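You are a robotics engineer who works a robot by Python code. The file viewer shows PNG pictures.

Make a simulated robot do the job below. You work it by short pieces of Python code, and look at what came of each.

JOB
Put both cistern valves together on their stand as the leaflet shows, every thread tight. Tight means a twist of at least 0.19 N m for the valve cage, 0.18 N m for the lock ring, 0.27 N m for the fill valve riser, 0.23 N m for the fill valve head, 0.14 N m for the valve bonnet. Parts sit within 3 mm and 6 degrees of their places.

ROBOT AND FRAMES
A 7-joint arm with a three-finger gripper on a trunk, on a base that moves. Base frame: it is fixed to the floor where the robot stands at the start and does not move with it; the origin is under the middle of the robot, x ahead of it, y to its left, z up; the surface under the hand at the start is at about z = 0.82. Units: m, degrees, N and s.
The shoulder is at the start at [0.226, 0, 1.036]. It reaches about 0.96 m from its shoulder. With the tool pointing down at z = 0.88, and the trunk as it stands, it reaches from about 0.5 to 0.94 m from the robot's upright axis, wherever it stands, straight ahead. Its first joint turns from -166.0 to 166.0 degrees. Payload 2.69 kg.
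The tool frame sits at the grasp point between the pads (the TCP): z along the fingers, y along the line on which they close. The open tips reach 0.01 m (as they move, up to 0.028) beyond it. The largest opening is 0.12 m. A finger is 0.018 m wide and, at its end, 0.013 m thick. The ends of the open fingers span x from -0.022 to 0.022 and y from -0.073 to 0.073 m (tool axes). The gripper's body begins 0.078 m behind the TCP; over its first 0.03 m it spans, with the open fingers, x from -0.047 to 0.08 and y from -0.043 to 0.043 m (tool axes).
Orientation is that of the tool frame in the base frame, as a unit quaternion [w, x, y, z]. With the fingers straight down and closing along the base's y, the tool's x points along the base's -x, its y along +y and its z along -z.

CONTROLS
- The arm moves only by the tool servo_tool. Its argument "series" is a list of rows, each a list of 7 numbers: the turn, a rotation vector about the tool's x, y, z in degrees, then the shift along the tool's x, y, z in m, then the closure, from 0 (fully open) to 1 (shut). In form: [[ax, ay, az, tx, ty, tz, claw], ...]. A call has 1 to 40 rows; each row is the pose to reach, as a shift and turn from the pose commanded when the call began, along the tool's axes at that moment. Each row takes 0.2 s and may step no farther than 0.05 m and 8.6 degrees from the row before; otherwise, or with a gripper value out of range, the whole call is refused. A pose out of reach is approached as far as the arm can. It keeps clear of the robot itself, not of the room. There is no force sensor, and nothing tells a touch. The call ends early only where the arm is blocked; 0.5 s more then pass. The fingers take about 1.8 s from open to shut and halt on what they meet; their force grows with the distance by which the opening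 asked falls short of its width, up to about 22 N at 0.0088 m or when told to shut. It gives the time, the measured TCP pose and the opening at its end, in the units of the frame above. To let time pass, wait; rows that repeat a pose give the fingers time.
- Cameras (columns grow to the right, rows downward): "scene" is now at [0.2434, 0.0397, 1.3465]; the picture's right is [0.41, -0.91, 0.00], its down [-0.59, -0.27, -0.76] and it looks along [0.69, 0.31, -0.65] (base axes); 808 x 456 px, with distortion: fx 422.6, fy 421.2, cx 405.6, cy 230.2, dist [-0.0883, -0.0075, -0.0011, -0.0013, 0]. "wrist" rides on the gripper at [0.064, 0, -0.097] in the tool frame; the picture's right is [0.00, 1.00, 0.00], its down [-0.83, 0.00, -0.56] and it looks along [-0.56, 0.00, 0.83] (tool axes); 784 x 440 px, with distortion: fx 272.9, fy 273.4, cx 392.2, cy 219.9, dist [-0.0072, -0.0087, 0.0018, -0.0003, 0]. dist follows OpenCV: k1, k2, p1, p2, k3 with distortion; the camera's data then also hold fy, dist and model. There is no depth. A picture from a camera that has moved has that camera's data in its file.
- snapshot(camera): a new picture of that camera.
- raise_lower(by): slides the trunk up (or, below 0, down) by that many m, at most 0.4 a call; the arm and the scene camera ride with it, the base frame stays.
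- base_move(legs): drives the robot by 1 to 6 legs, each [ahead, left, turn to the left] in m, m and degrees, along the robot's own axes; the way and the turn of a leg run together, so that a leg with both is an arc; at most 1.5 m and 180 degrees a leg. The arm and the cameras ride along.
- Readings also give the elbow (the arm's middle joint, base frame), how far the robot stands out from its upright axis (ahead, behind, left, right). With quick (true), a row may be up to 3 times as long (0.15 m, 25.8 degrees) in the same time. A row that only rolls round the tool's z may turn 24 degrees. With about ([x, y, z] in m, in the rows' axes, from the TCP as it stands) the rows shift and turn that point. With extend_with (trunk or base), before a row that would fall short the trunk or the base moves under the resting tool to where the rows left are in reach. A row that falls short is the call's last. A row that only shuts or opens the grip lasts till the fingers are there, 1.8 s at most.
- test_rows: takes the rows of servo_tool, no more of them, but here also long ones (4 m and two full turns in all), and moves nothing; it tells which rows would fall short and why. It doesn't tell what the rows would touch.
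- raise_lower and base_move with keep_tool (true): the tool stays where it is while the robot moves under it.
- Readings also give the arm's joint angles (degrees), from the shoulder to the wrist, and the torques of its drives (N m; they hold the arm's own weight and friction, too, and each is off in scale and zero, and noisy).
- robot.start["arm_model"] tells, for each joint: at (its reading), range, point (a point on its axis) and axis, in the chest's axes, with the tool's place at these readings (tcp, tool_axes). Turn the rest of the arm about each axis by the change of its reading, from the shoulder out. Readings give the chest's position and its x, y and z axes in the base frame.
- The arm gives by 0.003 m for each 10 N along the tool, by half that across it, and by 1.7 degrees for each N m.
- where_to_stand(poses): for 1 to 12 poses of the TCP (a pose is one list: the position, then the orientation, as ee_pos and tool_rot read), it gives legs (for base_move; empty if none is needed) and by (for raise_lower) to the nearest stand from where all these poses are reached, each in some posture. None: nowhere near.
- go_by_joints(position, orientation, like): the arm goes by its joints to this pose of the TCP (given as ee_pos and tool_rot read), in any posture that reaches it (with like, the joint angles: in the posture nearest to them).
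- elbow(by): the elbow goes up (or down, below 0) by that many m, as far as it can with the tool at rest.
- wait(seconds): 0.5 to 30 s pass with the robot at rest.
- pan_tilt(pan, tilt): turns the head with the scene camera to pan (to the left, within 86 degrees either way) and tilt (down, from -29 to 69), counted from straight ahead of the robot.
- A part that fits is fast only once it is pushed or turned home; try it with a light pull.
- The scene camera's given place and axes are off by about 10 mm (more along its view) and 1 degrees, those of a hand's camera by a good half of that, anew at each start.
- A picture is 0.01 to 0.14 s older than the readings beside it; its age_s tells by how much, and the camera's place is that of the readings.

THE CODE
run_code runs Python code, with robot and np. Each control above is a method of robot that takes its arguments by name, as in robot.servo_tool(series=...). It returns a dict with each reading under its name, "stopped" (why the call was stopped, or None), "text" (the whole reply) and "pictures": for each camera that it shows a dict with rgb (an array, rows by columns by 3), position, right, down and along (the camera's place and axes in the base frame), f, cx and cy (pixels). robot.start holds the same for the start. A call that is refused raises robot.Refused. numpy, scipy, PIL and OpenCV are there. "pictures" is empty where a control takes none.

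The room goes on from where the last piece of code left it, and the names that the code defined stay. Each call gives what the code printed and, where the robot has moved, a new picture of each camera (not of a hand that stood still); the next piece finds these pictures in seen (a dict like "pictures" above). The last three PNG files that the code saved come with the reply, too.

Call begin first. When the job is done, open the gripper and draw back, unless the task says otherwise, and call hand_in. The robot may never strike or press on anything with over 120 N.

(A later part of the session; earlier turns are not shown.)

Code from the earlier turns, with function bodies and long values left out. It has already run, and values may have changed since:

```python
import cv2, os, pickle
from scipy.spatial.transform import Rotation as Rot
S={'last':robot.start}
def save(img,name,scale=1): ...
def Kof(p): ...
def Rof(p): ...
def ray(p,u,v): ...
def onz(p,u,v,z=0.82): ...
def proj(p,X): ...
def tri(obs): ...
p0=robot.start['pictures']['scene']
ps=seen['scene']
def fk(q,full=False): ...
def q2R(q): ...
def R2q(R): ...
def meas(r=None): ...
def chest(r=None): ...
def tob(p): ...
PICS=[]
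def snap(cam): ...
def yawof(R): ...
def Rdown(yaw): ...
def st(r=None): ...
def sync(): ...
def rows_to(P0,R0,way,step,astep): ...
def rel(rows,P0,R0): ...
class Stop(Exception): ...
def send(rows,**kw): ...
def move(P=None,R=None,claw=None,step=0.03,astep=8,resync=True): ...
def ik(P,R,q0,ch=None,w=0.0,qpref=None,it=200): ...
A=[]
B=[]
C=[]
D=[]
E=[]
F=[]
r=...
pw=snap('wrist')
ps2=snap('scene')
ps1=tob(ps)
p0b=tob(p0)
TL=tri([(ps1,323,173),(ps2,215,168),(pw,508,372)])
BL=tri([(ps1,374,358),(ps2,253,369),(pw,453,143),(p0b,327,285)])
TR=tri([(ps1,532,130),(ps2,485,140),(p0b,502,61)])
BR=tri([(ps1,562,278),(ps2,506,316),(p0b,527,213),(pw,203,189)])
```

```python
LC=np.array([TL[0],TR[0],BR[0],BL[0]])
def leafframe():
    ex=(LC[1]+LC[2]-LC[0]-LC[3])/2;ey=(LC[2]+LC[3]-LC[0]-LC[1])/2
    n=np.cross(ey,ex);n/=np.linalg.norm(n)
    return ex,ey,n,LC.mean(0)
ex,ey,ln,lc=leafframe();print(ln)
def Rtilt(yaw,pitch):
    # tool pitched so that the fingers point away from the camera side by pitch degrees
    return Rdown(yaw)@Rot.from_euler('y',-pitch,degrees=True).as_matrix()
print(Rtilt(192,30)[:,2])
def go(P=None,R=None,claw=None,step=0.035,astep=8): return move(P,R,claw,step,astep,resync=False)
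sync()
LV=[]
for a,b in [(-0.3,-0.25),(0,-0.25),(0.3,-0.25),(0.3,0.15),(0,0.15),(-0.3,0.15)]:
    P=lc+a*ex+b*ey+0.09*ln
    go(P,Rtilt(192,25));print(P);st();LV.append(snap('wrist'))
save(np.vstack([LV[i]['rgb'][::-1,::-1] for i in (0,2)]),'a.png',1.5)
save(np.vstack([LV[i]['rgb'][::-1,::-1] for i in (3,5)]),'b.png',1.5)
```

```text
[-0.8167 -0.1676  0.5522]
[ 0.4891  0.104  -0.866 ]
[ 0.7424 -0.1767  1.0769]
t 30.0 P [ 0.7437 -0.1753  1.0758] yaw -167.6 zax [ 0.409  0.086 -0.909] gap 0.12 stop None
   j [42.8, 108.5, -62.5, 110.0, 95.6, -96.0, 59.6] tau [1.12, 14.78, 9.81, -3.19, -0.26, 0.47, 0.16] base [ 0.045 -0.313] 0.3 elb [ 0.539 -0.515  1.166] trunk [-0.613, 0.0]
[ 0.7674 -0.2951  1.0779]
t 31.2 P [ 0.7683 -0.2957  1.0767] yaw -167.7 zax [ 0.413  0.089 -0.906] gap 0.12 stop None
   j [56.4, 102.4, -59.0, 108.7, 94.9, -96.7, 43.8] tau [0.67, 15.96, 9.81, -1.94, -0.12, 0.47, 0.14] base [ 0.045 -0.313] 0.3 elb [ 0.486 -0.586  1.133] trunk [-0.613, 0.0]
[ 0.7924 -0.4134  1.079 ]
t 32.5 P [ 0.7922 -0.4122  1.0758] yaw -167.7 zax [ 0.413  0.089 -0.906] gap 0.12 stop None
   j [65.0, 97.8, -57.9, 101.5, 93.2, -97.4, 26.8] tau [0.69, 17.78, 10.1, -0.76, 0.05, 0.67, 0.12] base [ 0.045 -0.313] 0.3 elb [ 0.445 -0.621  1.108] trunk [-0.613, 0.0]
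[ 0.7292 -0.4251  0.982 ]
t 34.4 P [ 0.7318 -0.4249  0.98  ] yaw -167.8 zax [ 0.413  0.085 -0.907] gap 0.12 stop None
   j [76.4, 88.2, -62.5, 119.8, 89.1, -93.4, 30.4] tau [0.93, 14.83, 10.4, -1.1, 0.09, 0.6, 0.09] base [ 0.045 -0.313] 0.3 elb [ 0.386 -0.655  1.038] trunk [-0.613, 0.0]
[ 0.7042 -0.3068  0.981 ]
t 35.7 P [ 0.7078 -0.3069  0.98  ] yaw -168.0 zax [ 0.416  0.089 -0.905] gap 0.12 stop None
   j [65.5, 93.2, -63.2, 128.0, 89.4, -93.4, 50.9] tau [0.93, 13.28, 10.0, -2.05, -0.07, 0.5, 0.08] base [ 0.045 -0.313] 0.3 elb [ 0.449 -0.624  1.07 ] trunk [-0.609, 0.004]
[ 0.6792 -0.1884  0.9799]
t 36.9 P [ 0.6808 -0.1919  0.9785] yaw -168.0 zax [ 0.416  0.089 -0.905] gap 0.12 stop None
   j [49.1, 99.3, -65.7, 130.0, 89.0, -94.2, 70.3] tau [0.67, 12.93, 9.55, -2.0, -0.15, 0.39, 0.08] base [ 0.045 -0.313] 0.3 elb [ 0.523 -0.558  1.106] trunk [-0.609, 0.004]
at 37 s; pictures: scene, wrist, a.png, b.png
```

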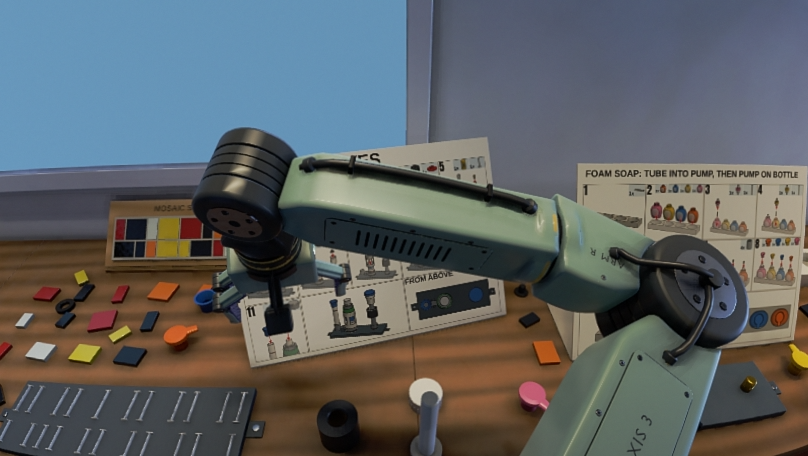

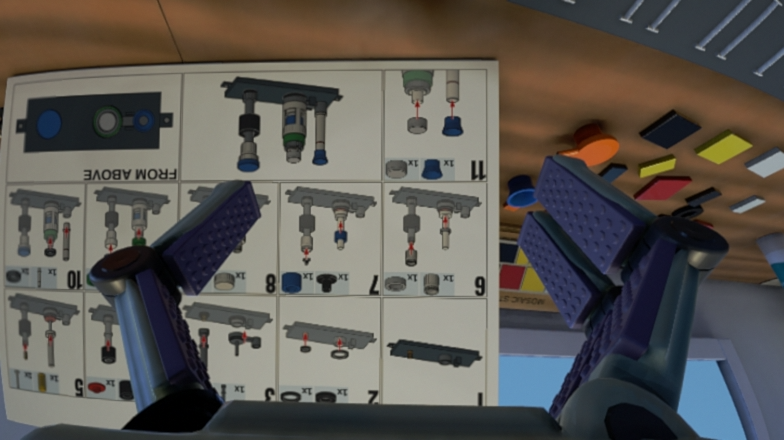

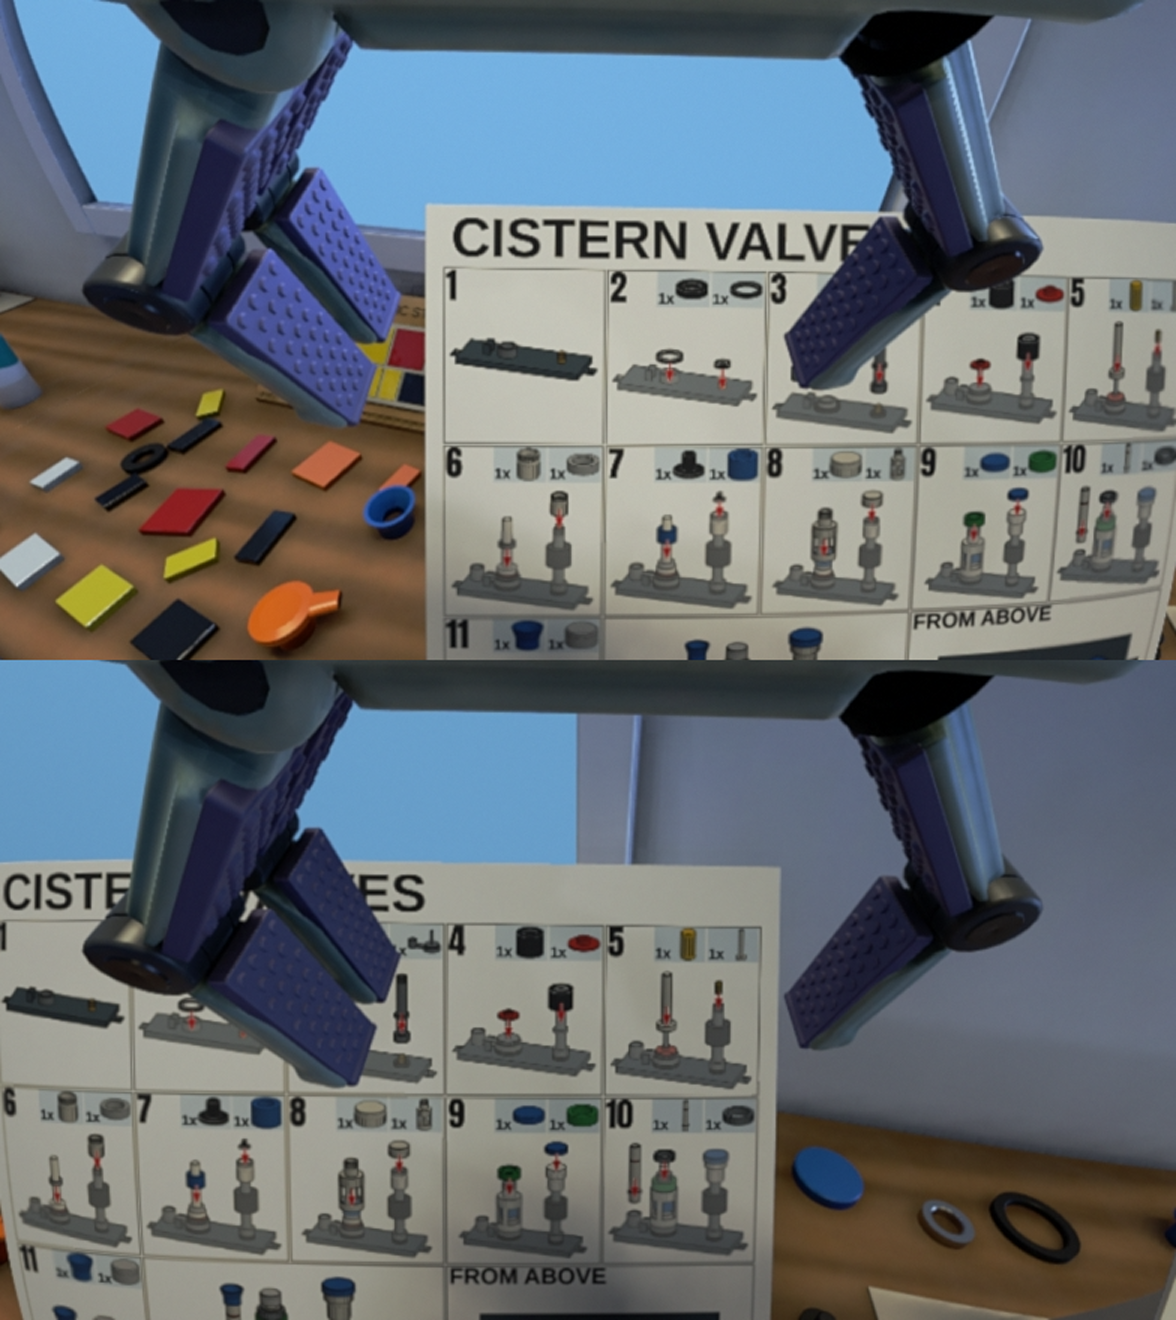

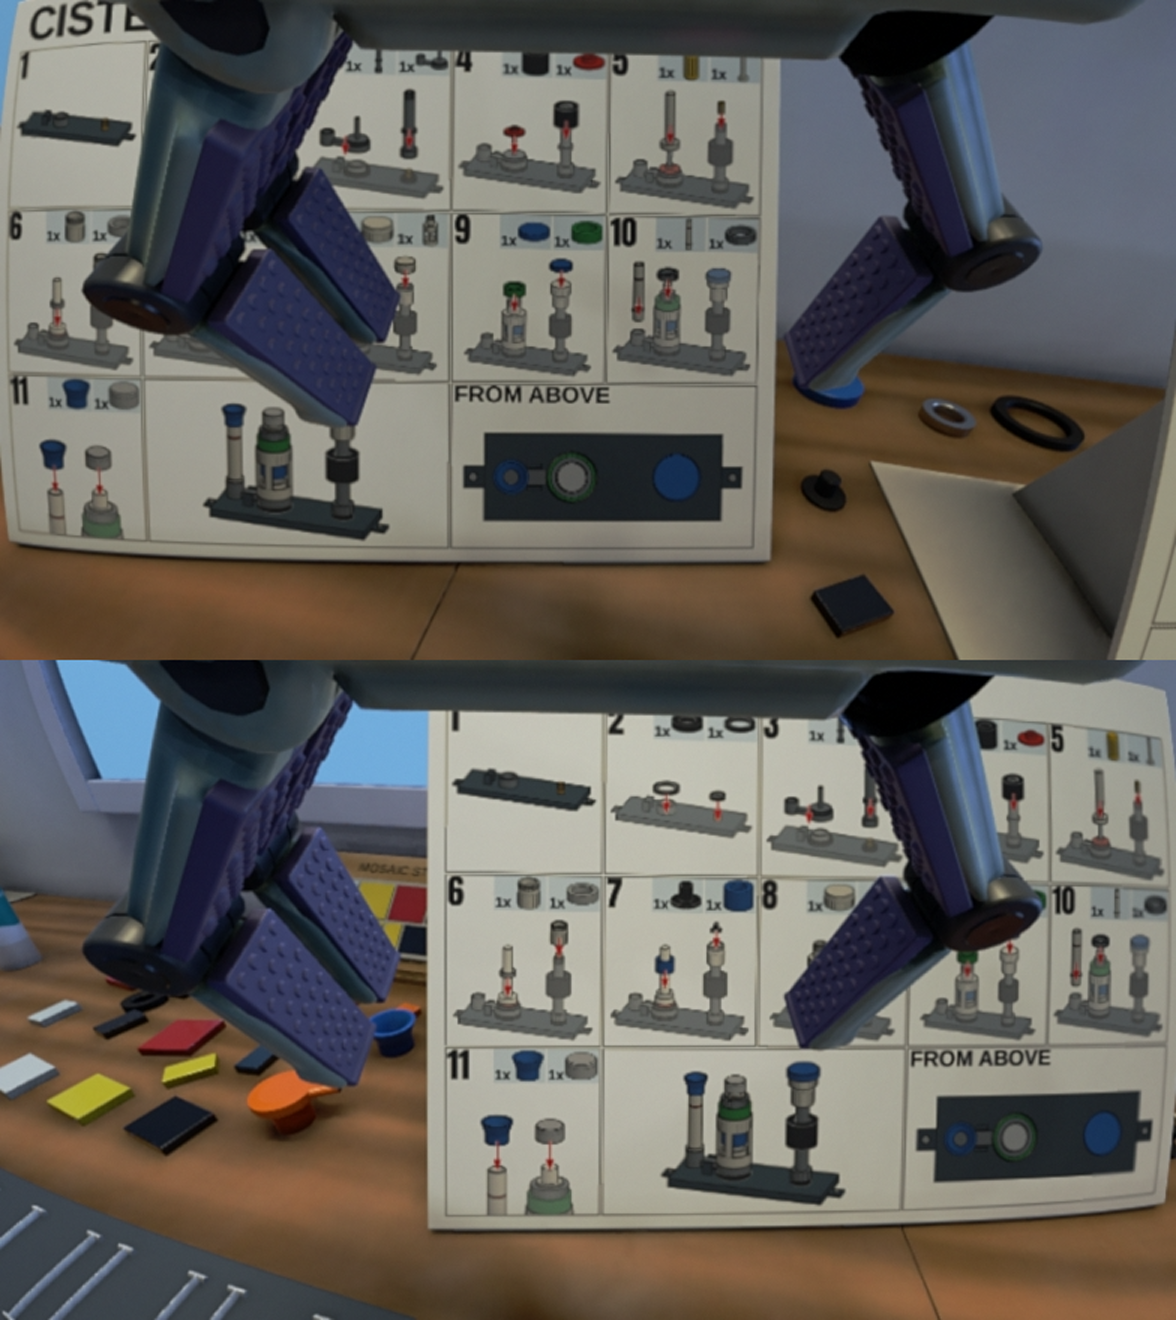

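```python
def shot(cam='wrist'):
    p=snap(cam);p['cP']=S['P'].copy();p['cR']=S['R'].copy();p['r']={k:v for k,v in S['last'].items() if k not in('pictures','text')};return p
def Rz(a): return Rot.from_euler('z',a,degrees=True).as_matrix()
CAL=[]
Pc=lc+0.11*ln-0.1*ey
plan=[(Pc,192,30,0),(Pc,192,30,50),(Pc,192,30,100),(Pc,192,45,100),(Pc,192,45,-30),(Pc,192,45,-90),(Pc,192,45,-150),(Pc+0.03*ln,192,55,-180),(Pc,192,30,-120),(Pc,192,30,-60),(Pc-0.15*ex,170,35,0),(Pc+0.15*ex,215,35,0),(Pc,192,15,0)]
q=S['last']['joint angles']
for P,y,pt,ro in plan:
    R=Rtilt(y,pt)@Rz(ro)
    q,e=ik(P,R,q);print(q.round(0),round(e,4))
```

```text
[ 63.  97. -56. 122.  91. -95.  49.] 0.0
[ 63.  98. -56. 122.  92. -95.  99.] 0.0
[ 63.  98. -56. 122.  92. -94. 149.] 0.0
[ 69.  93. -56. 133.  80. -86. 152.] 0.0
[ 74. 100. -59. 133.  83. -77.  24.] 0.0
[ 75. 103. -60. 133.  84. -74. -36.] 0.0
[ 76. 105. -61. 133.  85. -72. -96.] 0.0
[  84.  103.  -57.  142.   78.  -66. -121.] 0.0
[ 71. 110. -63. 122. 100. -80. -73.] 0.0
[ 73. 114. -64. 122. 103. -76. -13.] 0.0
[ 61. 124. -67. 126.  95. -82.  84.] 0.0
[ 77.  97. -60. 116. 105. -78.  10.] 0.0
[ 64. 116. -68. 110. 112. -89.  41.] 0.0
at 37 s; pictures: none, as the robot has not moved
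```

```python
plan[7]=(Pc,192,42,-175)
for P,y,pt,ro in plan:
    R=Rtilt(y,pt)@Rz(ro)
    go(P,R);p=shot();CAL.append(p)
    cp,cR=chest();f,fR=fk(S['last']['joint angles'])
    print('ee-cmd',((p['tP']-P)*1000).round(1),'fk-cmd',((cp+cR@f-P)*1000).round(1),'cam-cmd',((p['position']-R@np.array([.064,0,-.097])-P)*1000).round(1),'rot',np.degrees(Rot.from_matrix(p['tR']@R.T).as_rotvec()).round(2),'chest',cp,np.round(S['last']['joint angles']))
def tile(ims,n):
    ims=list(ims)
    while len(ims)%n: ims.append(np.zeros_like(ims[0]))
    return np.vstack([np.hstack(ims[i:i+n]) for i in range(0,len(ims),n)])
save(tile([p['rgb'] for p in CAL],4),'a.png',0.5)
```

```text
ee-cmd [ 1.5 -2.3 -0.1] fk-cmd [ 3.2 -1.8 -0.6] cam-cmd [ 0.6 -1.9 -1.6] rot [-0.07  0.01  0.32] chest [ 0.1698 -0.3136  1.0301] [ 62.  97. -56. 122.  91. -96.  48.]
ee-cmd [3.  0.9 0.8] fk-cmd [ 3.3  1.6 -0.7] cam-cmd [ 0.2 -0.1 -0.7] rot [ 0.21 -0.   -0.13] chest [ 0.1684 -0.3126  1.0306] [ 62.  98. -56. 122.  91. -95.  99.]
ee-cmd [ 1.7 -0.4  0.4] fk-cmd [ 2.2 -0.6 -0.5] cam-cmd [-0.5 -1.4 -0.7] rot [ 0.31 -0.09  0.15] chest [ 0.1683 -0.3127  1.0311] [ 63.  98. -56. 122.  92. -94. 149.]
ee-cmd [ 1.7 -0.6  0.1] fk-cmd [ 1.1 -2.   0.2] cam-cmd [ 1.  -2.  -1.1] rot [ 0.15 -0.07  0.07] chest [ 0.1675 -0.314   1.0326] [ 69.  92. -56. 133.  79. -86. 152.]
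ee-cmd [ 2.6 -0.3 -0.9] fk-cmd [ 1.  -0.9 -0.5] cam-cmd [ 0.7 -2.4 -1.6] rot [ 0.18 -0.3   0.07] chest [ 0.1678 -0.3136  1.0328] [ 74. 100. -59. 133.  82. -77.  24.]
ee-cmd [ 2.4 -0.2  0.1] fk-cmd [ 2.6 -1.1  0.2] cam-cmd [ 1.4 -0.9  0.2] rot [-0.16 -0.1   0.13] chest [ 0.1685 -0.3133  1.0313] [ 75. 103. -60. 133.  84. -74. -36.]
ee-cmd [ 1.   1.4 -0.3] fk-cmd [0.8 0.4 0.4] cam-cmd [ 0.6 -0.1 -0.1] rot [-0.33 -0.26  0.26] chest [ 0.1681 -0.3137  1.0324] [ 76. 105. -61. 133.  85. -72. -96.]
ee-cmd [ 2.9 -0.9  0.1] fk-cmd [ 1.1 -1.6 -0.3] cam-cmd [ 0.4 -0.8 -0.4] rot [ 0.11  0.04 -0.04] chest [ 0.168  -0.3136  1.0323] [  76.  106.  -61.  131.   89.  -73. -122.]
ee-cmd [ 0.9 -2.6 -0. ] fk-cmd [ 0.5 -1.2  0. ] cam-cmd [-0.5 -2.   0.3] rot [-0.06  0.13 -0.28] chest [ 0.1679 -0.3135  1.0325] [ 69. 108. -62. 122.  98. -83. -72.]
ee-cmd [ 0.8 -0.7 -0.5] fk-cmd [ 1.  -1.7 -0.1] cam-cmd [ 0.3 -1.7  0.2] rot [ 0.09  0.26 -0.21] chest [ 0.168  -0.3136  1.0328] [ 69. 108. -62. 122.  98. -83. -12.]
ee-cmd [ 0.1  0.3 -0.9] fk-cmd [ 0.4 -0.3 -0.1] cam-cmd [-0.  -1.3 -1.7] rot [0.13 0.14 0.01] chest [ 0.1679 -0.3135  1.0322] [ 55. 111. -63. 126.  88. -96.  85.]
ee-cmd [-0.3  1.  -0. ] fk-cmd [1.2 0.3 0.7] cam-cmd [ 1.2 -1.4 -1. ] rot [ 0.43 -0.06  0.42] chest [ 0.1685 -0.3133  1.0282] [ 72.  89. -54. 116.  99. -88.  12.]
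ee-cmd [ 1.1 -0.8  0.8] fk-cmd [ 2.2 -1.3 -0.1] cam-cmd [-0.3 -0.8 -1.8] rot [-0.27 -0.03 -0.2 ] chest [ 0.1693 -0.3132  1.0269] [ 59. 107. -62. 110. 105. -99.  45.]
at 63 s; pictures: scene, wrist, a.png
```

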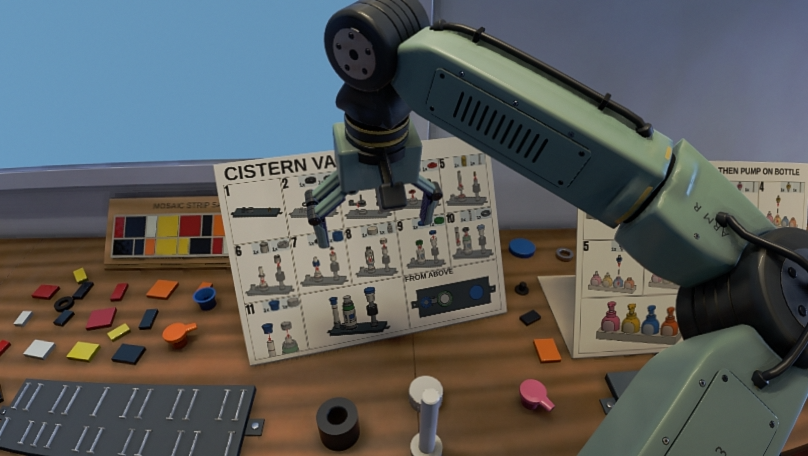

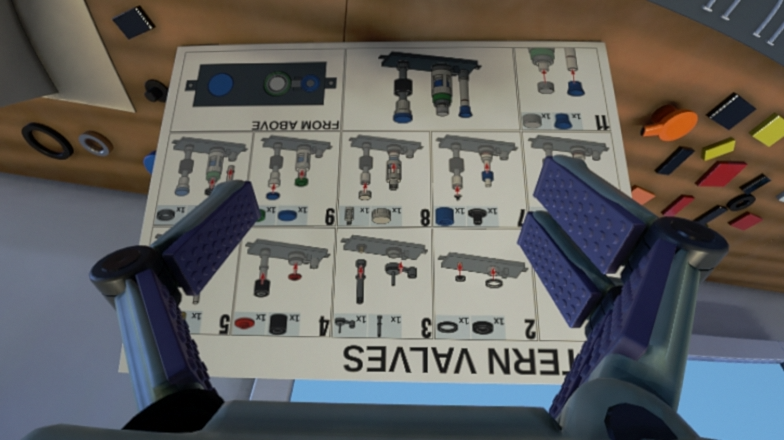

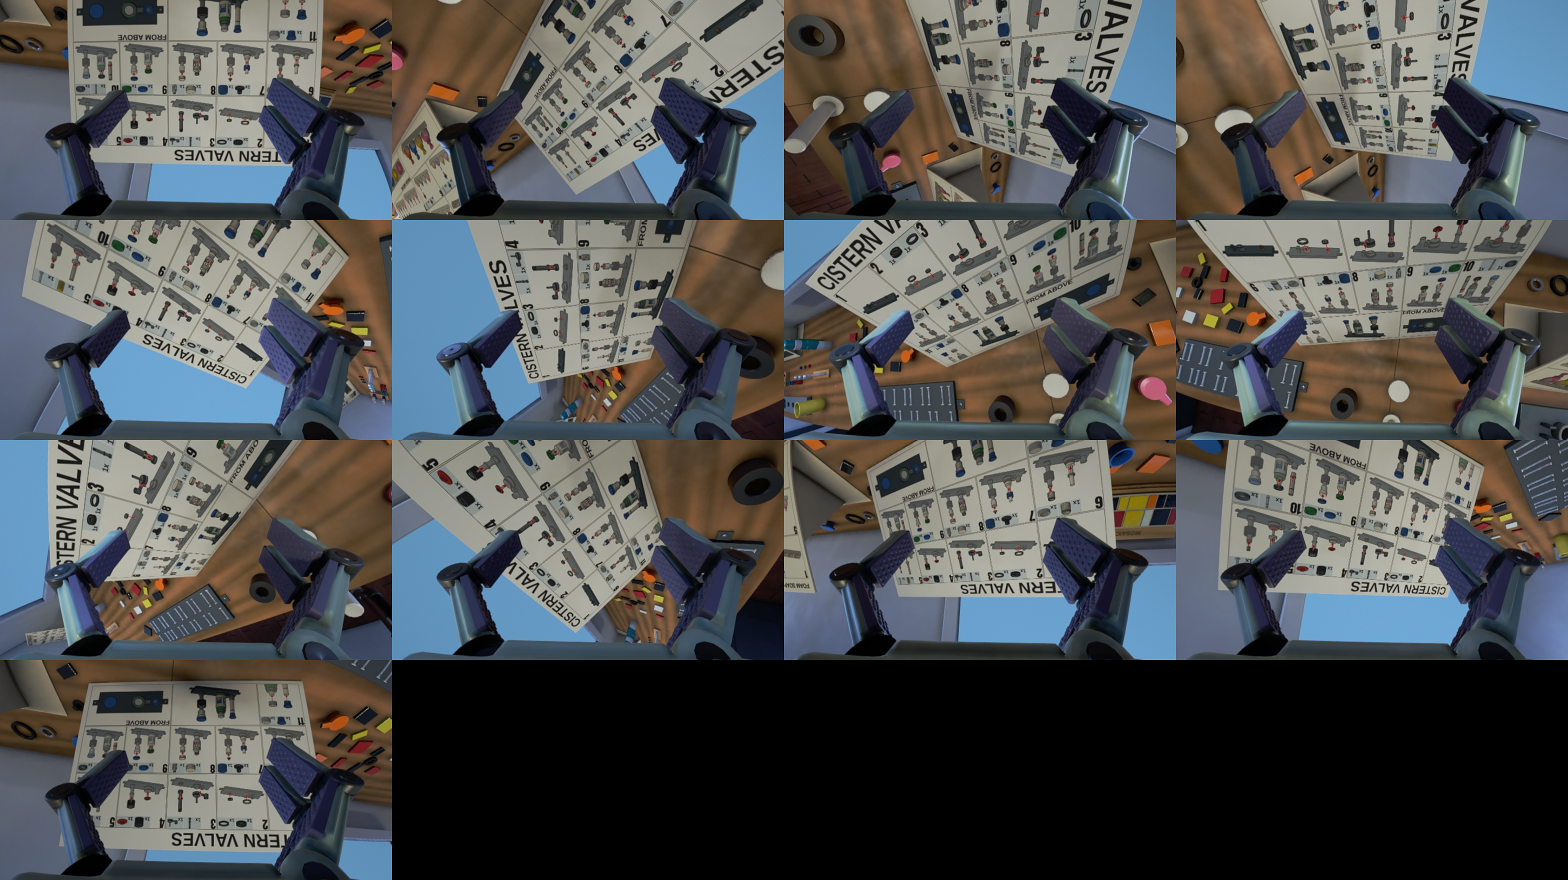

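```python
from scipy.optimize import least_squares
from scipy.sparse import lil_matrix
GM=np.ones((440,784),np.uint8)*255
for poly in ([(85,262),(110,240),(150,238),(220,178),(255,175),(266,215),(192,298),(225,395),(555,400),(582,335),(512,245),(520,205),(532,205),(540,152),(585,152),(660,212),(715,218),(735,250),(700,310),(682,400),(740,440),(0,440),(0,420),(125,420),(125,380),(112,300)],):
    cv2.fillPoly(GM,[np.array(poly)],0)
GM=cv2.erode(GM,np.ones((9,9),np.uint8))
def rectify(p,o,ax,ay,W,H,mask=None,interp=cv2.INTER_CUBIC):
    # o: 3D point of pixel (0,0); ax, ay: 3D step per pixel
    xs,ys=np.meshgrid(np.arange(W),np.arange(H))
    X=o+xs[...,None]*ax+ys[...,None]*ay
    uv,ok=projf(p,X.reshape(-1,3),True)
    uv[~ok]=-100
    uv=uv.reshape(H,W,2).astype(np.float32)
    im=cv2.remap(p['rgb'],uv[...,0],uv[...,1],interp)
    if mask is None: return im
    return im,cv2.remap(mask,uv[...,0],uv[...,1],cv2.INTER_NEAREST),uv
def distort(p,x,y):
    k1,k2,p1_,p2_,k3=p['dist'];r2=x*x+y*y;f=1+k1*r2+k2*r2*r2+k3*r2**3
    return np.stack([p['f']*(x*f+2*p1_*x*y+p2_*(r2+2*x*x))+p['cx'],p['fy']*(y*f+p1_*(r2+2*y*y)+2*p2_*x*y)+p['cy']],-1)
def projf(p,X,okk=False):
    Xc=(np.atleast_2d(X)-p['position'])@Rof(p);z=np.maximum(Xc[:,2],1e-4);x=Xc[:,0]/z;y=Xc[:,1]/z
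    uv=distort(p,x,y)
    if okk: return uv,(Xc[:,2]>0.005)&(x*x+y*y<(3.9 if p['f']<300 else 2.2))
    return uv
e1=ex/np.linalg.norm(ex);e2=np.cross(e1,ln);e2*=np.sign(e2@ey)
res=0.0005;W_,H_=860,660
o_=lc-e1*res*W_/2-e2*res*H_/2
views=CAL+LV
sift=cv2.SIFT_create(3000,contrastThreshold=0.02)
feat=[]
for p in views:
    im,m,uv=rectify(p,o_,e1*res,e2*res,W_,H_,GM)
    m=cv2.erode(m,np.ones((11,11),np.uint8));m[:40]=0;m[-40:]=0;m[:,:30]=0;m[:,-30:]=0
    g=cv2.cvtColor(im,cv2.COLOR_RGB2GRAY)
    k,d=sift.detectAndCompute(g,m);xy=np.array([a.pt for a in k])
    feat.append((xy,d,g,m,uv))
# homography of each rectified view to view 0 ; template tracking afterwards
bf=cv2.BFMatcher()
Hs=[]
for i,(xy,d,g,m,uv) in enumerate(feat):
    ms=[a for a,b in bf.knnMatch(feat[0][1],d,k=2) if a.distance<0.8*b.distance and np.linalg.norm(feat[0][0][a.queryIdx]-xy[a.trainIdx])<70]
    A=np.array([feat[0][0][a.queryIdx] for a in ms]);B=np.array([xy[a.trainIdx] for a in ms])
    Hh,inl=cv2.findHomography(A,B,cv2.RANSAC,2.0);Hs.append(Hh);print(i,len(ms),inl.sum())
```

```text
0 1694 1694
1 552 532
2 395 377
3 449 429
4 526 514
5 451 432
6 457 444
7 393 374
8 426 403
9 516 492
10 559 544
11 636 607
12 708 670
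13 585 579
14 647 621
15 474 459
16 411 396
17 465 438
18 512 500
at 63 s; pictures: none, as the robot has not moved
```

```python
warp=[];wm=[]
for (xy,d,g,m,uv),Hh in zip(feat,Hs):
    gi=cv2.warpPerspective(g,Hh,(W_,H_),flags=cv2.WARP_INVERSE_MAP|cv2.INTER_CUBIC).astype(np.float32)
    mi=cv2.warpPerspective(m,Hh,(W_,H_),flags=cv2.WARP_INVERSE_MAP|cv2.INTER_NEAREST)
    gi=np.clip(150*gi/np.maximum(cv2.GaussianBlur(gi,(0,0),12),10),0,255)
    warp.append(gi);wm.append(cv2.erode(mi,np.ones((15,15),np.uint8))>0)
ref=(sum(w*m for w,m in zip(warp,wm))/np.maximum(1,sum(m*1.0 for m in wm)));cnt=sum(m*1 for m in wm);ref[cnt==0]=150;ref=ref.astype(np.uint8)
pts=cv2.goodFeaturesToTrack(ref,250,0.05,16,mask=cv2.erode((cnt>5).astype(np.uint8),np.ones((15,15),np.uint8)),blockSize=9)
OBS=[]
from scipy.ndimage import map_coordinates
for i,(w,m) in enumerate(zip(warp,wm)):
    q,s_,er=cv2.calcOpticalFlowPyrLK(ref,w.astype(np.uint8),pts,None,winSize=(19,19),maxLevel=1)
    for j in range(len(pts)):
        x,y=q[j,0]
        if s_[j] and np.linalg.norm(q[j]-pts[j])<3 and m[int(y),int(x)]:
            a=cv2.perspectiveTransform(q[j][None].astype(float),Hs[i])[0,0]
            uv=projf(views[i],o_+a[0]*e1*res+a[1]*e2*res)[0]
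            OBS.append((i,j,*uv))
OBS=np.array(OBS);oi=OBS[:,0].astype(int);oj=OBS[:,1].astype(int);print(len(OBS))
nv=len(views);npt=len(pts)
Cp=np.array([p['position'] for p in views]);CR=np.array([Rof(p) for p in views])
CR=Rot.from_matrix(CR).as_matrix()
PT0=(pts[:,0]-[W_/2,H_/2])*res
def model(x):
    he=x[:6];pl=x[6:9];dp=x[9:9+6*nv].reshape(nv,6);pp=PT0+x[9+6*nv:].reshape(-1,2)
    R=CR@Rot.from_rotvec(he[:3]).as_matrix();C=Cp+CR@he[3:]
    R=Rot.from_rotvec(dp[:,:3]).as_matrix()@R;C=C+dp[:,3:]
    Rp=Rot.from_rotvec(pl[0]*e1+pl[1]*e2).as_matrix()
    X=lc+pl[2]*ln+pp[:,:1]*(Rp@e1)+pp[:,1:]*(Rp@e2)
    return R,C,X,dp,Rp
def resid(x):
    R,C,X,dp,_=model(x)
    Xc=np.einsum('ni,nij->nj',X[oj]-C[oi],R[oi])
    uv=distort(views[0],Xc[:,0]/Xc[:,2],Xc[:,1]/Xc[:,2])
    return np.r_[((uv-OBS[:,2:])/0.3).ravel(),(dp/[.003,.003,.003,.0008,.0008,.0008]).ravel()]
N=9+6*nv+2*npt
Sp=lil_matrix((2*len(OBS)+6*nv,N),dtype=int)
for n,(i,j) in enumerate(zip(oi,oj)):
    Sp[2*n:2*n+2,:9]=1;Sp[2*n:2*n+2,9+6*i:15+6*i]=1;Sp[2*n:2*n+2,9+6*nv+2*j:11+6*nv+2*j]=1
for k in range(6*nv):Sp[2*len(OBS)+k,9+k]=1
from scipy.optimize._numdiff import approx_derivative,group_columns
def GN(f,x,Sp,it=8):
    gr=group_columns(Sp)
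    for k in range(it):
        r0=f(x);J=approx_derivative(f,x,method='2-point',abs_step=1e-7,sparsity=(Sp,gr))
        w=np.ones(len(r0)) if k<2 else 1/np.sqrt(1+(r0/2.5)**2)
        J=J.multiply(w[:,None]).tocsr();Hh=(J.T@J).toarray();x=x-np.linalg.solve(Hh+1e-3*np.eye(len(x)),J.T@(r0*w))
    return x,Hh
xs,Hh=GN(resid,np.zeros(N),Sp)
r0=resid(xs);print('rms px',0.3*np.sqrt(np.mean(r0[:2*len(OBS)]**2)))
sd=np.sqrt(np.diag(np.linalg.inv(Hh+1e-3*np.eye(N))))
print('he rot',np.degrees(xs[:3]),'t',xs[3:6]*1000,'sd',np.degrees(sd[:3]),sd[3:6]*1000,'plane',xs[6:9])
R,C,X,dp,Rp=model(xs)
print(np.c_[np.degrees(dp[:,:3]),dp[:,3:]*1000].round(2))
```

```text
3159
rms px 0.08279293363697983
he rot [-0.4887 -0.4897 -0.8896] t [1.351  2.2665 2.4471] sd [0.0459 0.0808 0.1252] [0.2591 0.6449 1.1919] plane [ 0.0626 -0.0224 -0.007 ]
[[-0.01 -0.01 -0.09  0.09 -0.57  0.26]
 [ 0.04 -0.03 -0.02  1.83  0.09  0.03]
 [-0.08 -0.02  0.02  0.67 -0.3  -0.18]
 [-0.04 -0.07  0.04 -0.38  0.34  0.21]
 [ 0.06 -0.04 -0.01 -0.26  0.8  -0.38]
 [ 0.04  0.01  0.01  0.43 -0.22  0.08]
 [ 0.11  0.07  0.05 -0.36  0.77 -0.05]
 [ 0.02 -0.02  0.03  0.13 -0.43 -0.11]
 [-0.12  0.05  0.01  0.61  0.51 -0.25]
 [-0.04 -0.07  0.01 -0.01  0.32 -0.76]
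 [-0.02 -0.02  0.14 -0.3   0.1   0.89]
 [ 0.03  0.02  0.11 -0.7  -0.06  0.19]
 [-0.05 -0.05 -0.04 -0.05 -0.27  0.48]
 [ 0.12  0.11 -0.11 -1.2  -0.96  0.51]
 [ 0.01  0.12  0.03 -0.21 -0.39  0.44]
 [-0.    0.02 -0.01 -0.24 -0.26  1.07]
 [-0.08  0.07 -0.01 -0.02  0.21 -0.8 ]
 [-0.09 -0.02 -0.04 -0.21  0.65 -0.52]
 [ 0.01 -0.02 -0.03  0.85 -0.28 -1.19]]
at 63 s; pictures: none, as the robot has not moved
```

```python
Rv,Cv=R.copy(),C.copy()
n=len(CAL)
def fitsrc(TP,TRs,name,n=len(CAL),sp=0.0005,sr=0.0012):
    def f(x):
        G=Rot.from_rotvec(x[:3]).as_matrix()
        Rc=TRs@(RC0@Rot.from_rotvec(x[6:9]).as_matrix());Cc=TP+TRs@(TC0+x[9:12])
        Cg=(Cv[:n]-lc)@G.T*(1+x[12])+lc+x[3:6];Rg=G@Rv[:n]
        return np.c_[Rot.from_matrix(Rg@Rc.transpose(0,2,1)).as_rotvec()/sr,(Cg-Cc)/sp].ravel()
    s=least_squares(f,np.zeros(13));e=s.fun.reshape(-1,6)
    sd=np.sqrt(np.diag(np.linalg.inv(s.jac.T@s.jac)))
    print(name,'rot rms',np.degrees(sr*e[:,:3].std(0)).round(3),'pos rms',(sp*1000*e[:,3:].std(0)).round(2),'he',np.degrees(s.x[6:9]).round(2),(s.x[9:12]*1000).round(2),'sd',(sd[9:12]*1000).round(2),'scale',s.x[12].round(4))
    return s.x,e
TC0=np.array([.064,0,-.097]);a_=np.arctan2(0.5575,0.8302)
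RC0=np.array([[0,1,0],[-np.cos(a_),0,-np.sin(a_)],[-np.sin(a_),0,np.cos(a_)]]).T
print(np.mean([p['tR'].T@Rof(p) for p in CAL],0),np.mean([p['tR'].T@(p['position']-p['tP']) for p in CAL],0))
fitsrc(np.array([p['tP'] for p in CAL]),np.array([p['tR'] for p in CAL]),'ee')
fitsrc(np.array([p['cP'] for p in CAL]),np.array([p['cR'] for p in CAL]),'cmd')
def fkw(r):
    cp,cR=chest(r);f,fR=fk(r['joint angles']);return cp+cR@f,cR@fR
fitsrc(np.array([fkw(p['r'])[0] for p in CAL]),np.array([fkw(p['r'])[1] for p in CAL]),'fk')
TRc=CR@RC0.T;TPc=Cp-TRc@TC0
fitsrc(TPc[:n],TRc[:n],'cam');xx,e=fitsrc(TPc,TRc,'camall',len(views))
```

```text
[[ 0.0043 -0.831  -0.5562]
 [ 1.      0.0037  0.0022]
 [ 0.0003 -0.5562  0.831 ]] [ 0.0645 -0.0005 -0.0971]
ee rot rms [0.041 0.06  0.07 ] pos rms [0.66 0.63 0.57] he [-0.4  -0.5  -0.86] [-3.7   1.2   2.07] sd [0.5  0.18 1.46] scale -0.0058
cmd rot rms [0.186 0.14  0.165] pos rms [0.66 0.69 0.52] he [-0.34 -0.52 -0.72] [-3.91  1.57  3.66] sd [0.49 0.18 1.46] scale -0.0119
fk rot rms [0.056 0.063 0.061] pos rms [0.5  0.54 0.43] he [-0.36 -0.37 -1.06] [-3.53  1.07  3.55] sd [0.5  0.18 1.47] scale -0.0074
cam rot rms [0.053 0.034 0.057] pos rms [0.62 0.45 0.39] he [-0.5  -0.54 -0.8 ] [-3.35  1.56  0.39] sd [0.5  0.18 1.46] scale -0.0003
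camall rot rms [0.061 0.054 0.056] pos rms [0.63 0.49 0.56] he [-0.49 -0.52 -0.83] [-3.27  1.45  0.89] sd [0.19 0.15 0.8 ] scale -0.0001
at 63 s; pictures: none, as the robot has not moved
```

```python
def est_from(r,rawcam=None):
    P1,R1=meas(r);P2,R2=fkw(r);Ps=[P1,P2];Rs=[R1,R2]
    if rawcam is not None:
        R3=Rot.from_matrix(rawcam[1]).as_matrix()@RC0.T;Ps.append(rawcam[0]-R3@TC0);Rs.append(R3)
    return np.mean(Ps,0),Rot.from_matrix(np.array(Rs)).mean().as_matrix()
E=[est_from(p['r'],(p['position'],Rof(p))) for p in CAL]
xx,e=fitsrc(np.array([a for a,b in E]),np.array([b for a,b in E]),'avg')
HE={'R':RC0@Rot.from_rotvec(xx[6:9]).as_matrix(),'t':TC0+np.array([xx[9],xx[10],0.0012])}
def setpose(p,P,R):
    p['eP'],p['eR']=P,R;Rc=R@HE['R'];p['position']=P+R@HE['t'];p['right'],p['down'],p['along']=Rc.T
def shot(cam='wrist'):
    p=snap(cam);p['cP']=S['P'].copy();p['cR']=S['R'].copy();p['r']={k:v for k,v in S['last'].items() if k not in('pictures','text')}
    p['raw']=(p['position'].copy(),Rof(p))
    if cam=='wrist':
        setpose(p,*est_from(S['last'],p['raw']))
    return p
# leaflet frame
_,_,X,_,Rp=model(xs);lc2=lc+xs[8]*ln;E1,E2,LN=Rp@e1,Rp@e2,Rp@ln
pv=shot()
im=rectify(pv,lc2-E1*0.0005*500-E2*0.0005*380,E1*0.0005,E2*0.0005,1000,760);save(im,'a.png')
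print(lc2,E1,E2,LN)
```

```text
avg rot rms [0.041 0.04  0.045] pos rms [0.37 0.27 0.23] he [-0.42 -0.47 -0.91] [-3.53  1.28  2.01] sd [0.5  0.18 1.46] scale -0.0045
[ 0.8071 -0.2861  0.9638] [ 0.2254 -0.9743 -0.0029] [-0.4868 -0.11   -0.8666] [-0.844  -0.1968  0.499 ]
at 63 s; pictures: a.png
```

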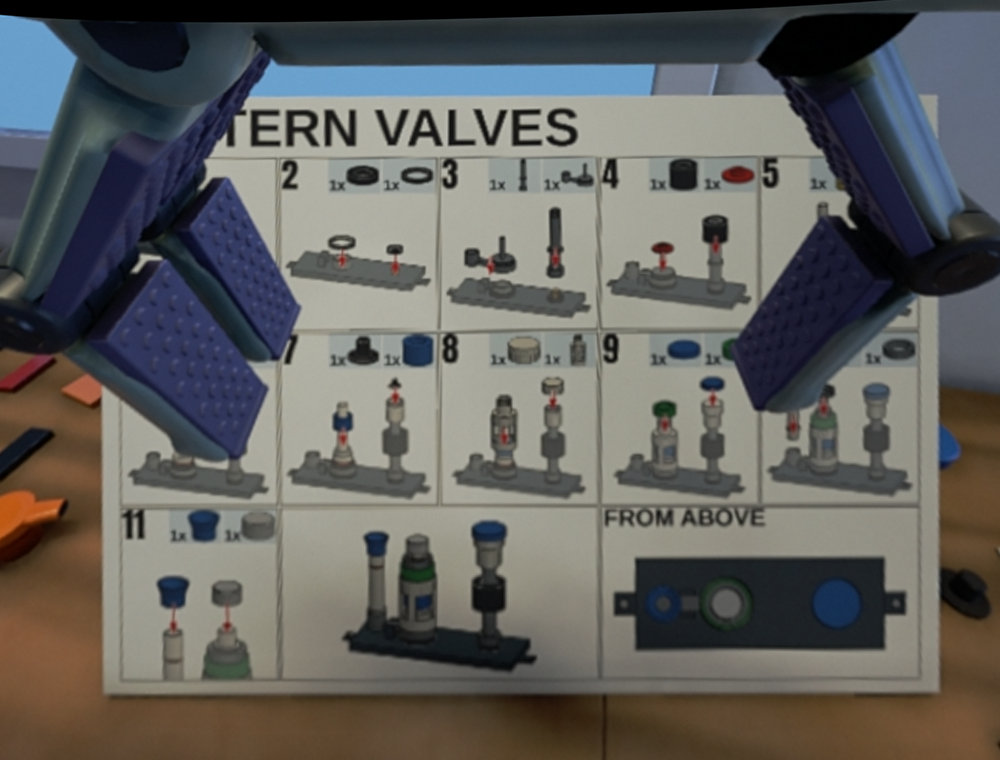

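```python
PAN={}
Rl=Rtilt(193,44)
order=[(2,0),(1,0),(0,0),(0,1),(0,2),(1,1),(2,1),(3,1),(3,0),(4,0),(4,1),(3.5,2),(1.5,2)]
for cx_,ry in order:
    c=lc2+E1*(-0.15+0.08*cx_)+E2*(-0.0675+0.087*ry)
    cam=c+0.142*LN-0.005*E2;P=cam-Rl@HE['t']
    assert (P-lc2)@LN>0.028
    go(P,Rl);PAN[cx_,ry]=shot()
go(lc2+0.12*LN-0.05*E2,Rtilt(190,20));st()
def panel(cx_,ry,w=0.082,res=0.00014):
    c=lc2+E1*(-0.15+0.08*cx_)+E2*(-0.0675+0.087*ry)
    im=rectify(PAN[cx_,ry],c-E1*w/2-E2*0.044,E1*res,E2*res,int(w/res),int(0.088/res),interp=cv2.INTER_LANCZOS4).astype(np.float32)
    return np.clip(im*235/np.percentile(im,90),0,255).astype(np.uint8)
save(tile([panel(*k) for k in [(0,0),(1,0),(2,0),(3,0)]],2),'a.png')
save(tile([panel(*k) for k in [(4,0),(0,1),(1,1),(2,1)]],2),'b.png')
save(tile([panel(*k) for k in [(3,1),(4,1),(0,2),(1.5,2)]],2),'c.png')
```

```text
t 79.1 P [ 0.7314 -0.3019  1.0683] yaw -170.1 zax [ 0.342  0.06  -0.938] gap 0.12 stop None
   j [59.5, 104.3, -58.9, 112.4, 100.6, -98.6, 48.1] tau [0.74, 14.21, 9.53, -2.72, -0.01, 0.51, 0.03] base [ 0.045 -0.313] 0.3 elb [ 0.471 -0.592  1.14 ] trunk [-0.612, 0.001]
at 79 s; pictures: scene, wrist, a.png, b.png, c.png
```

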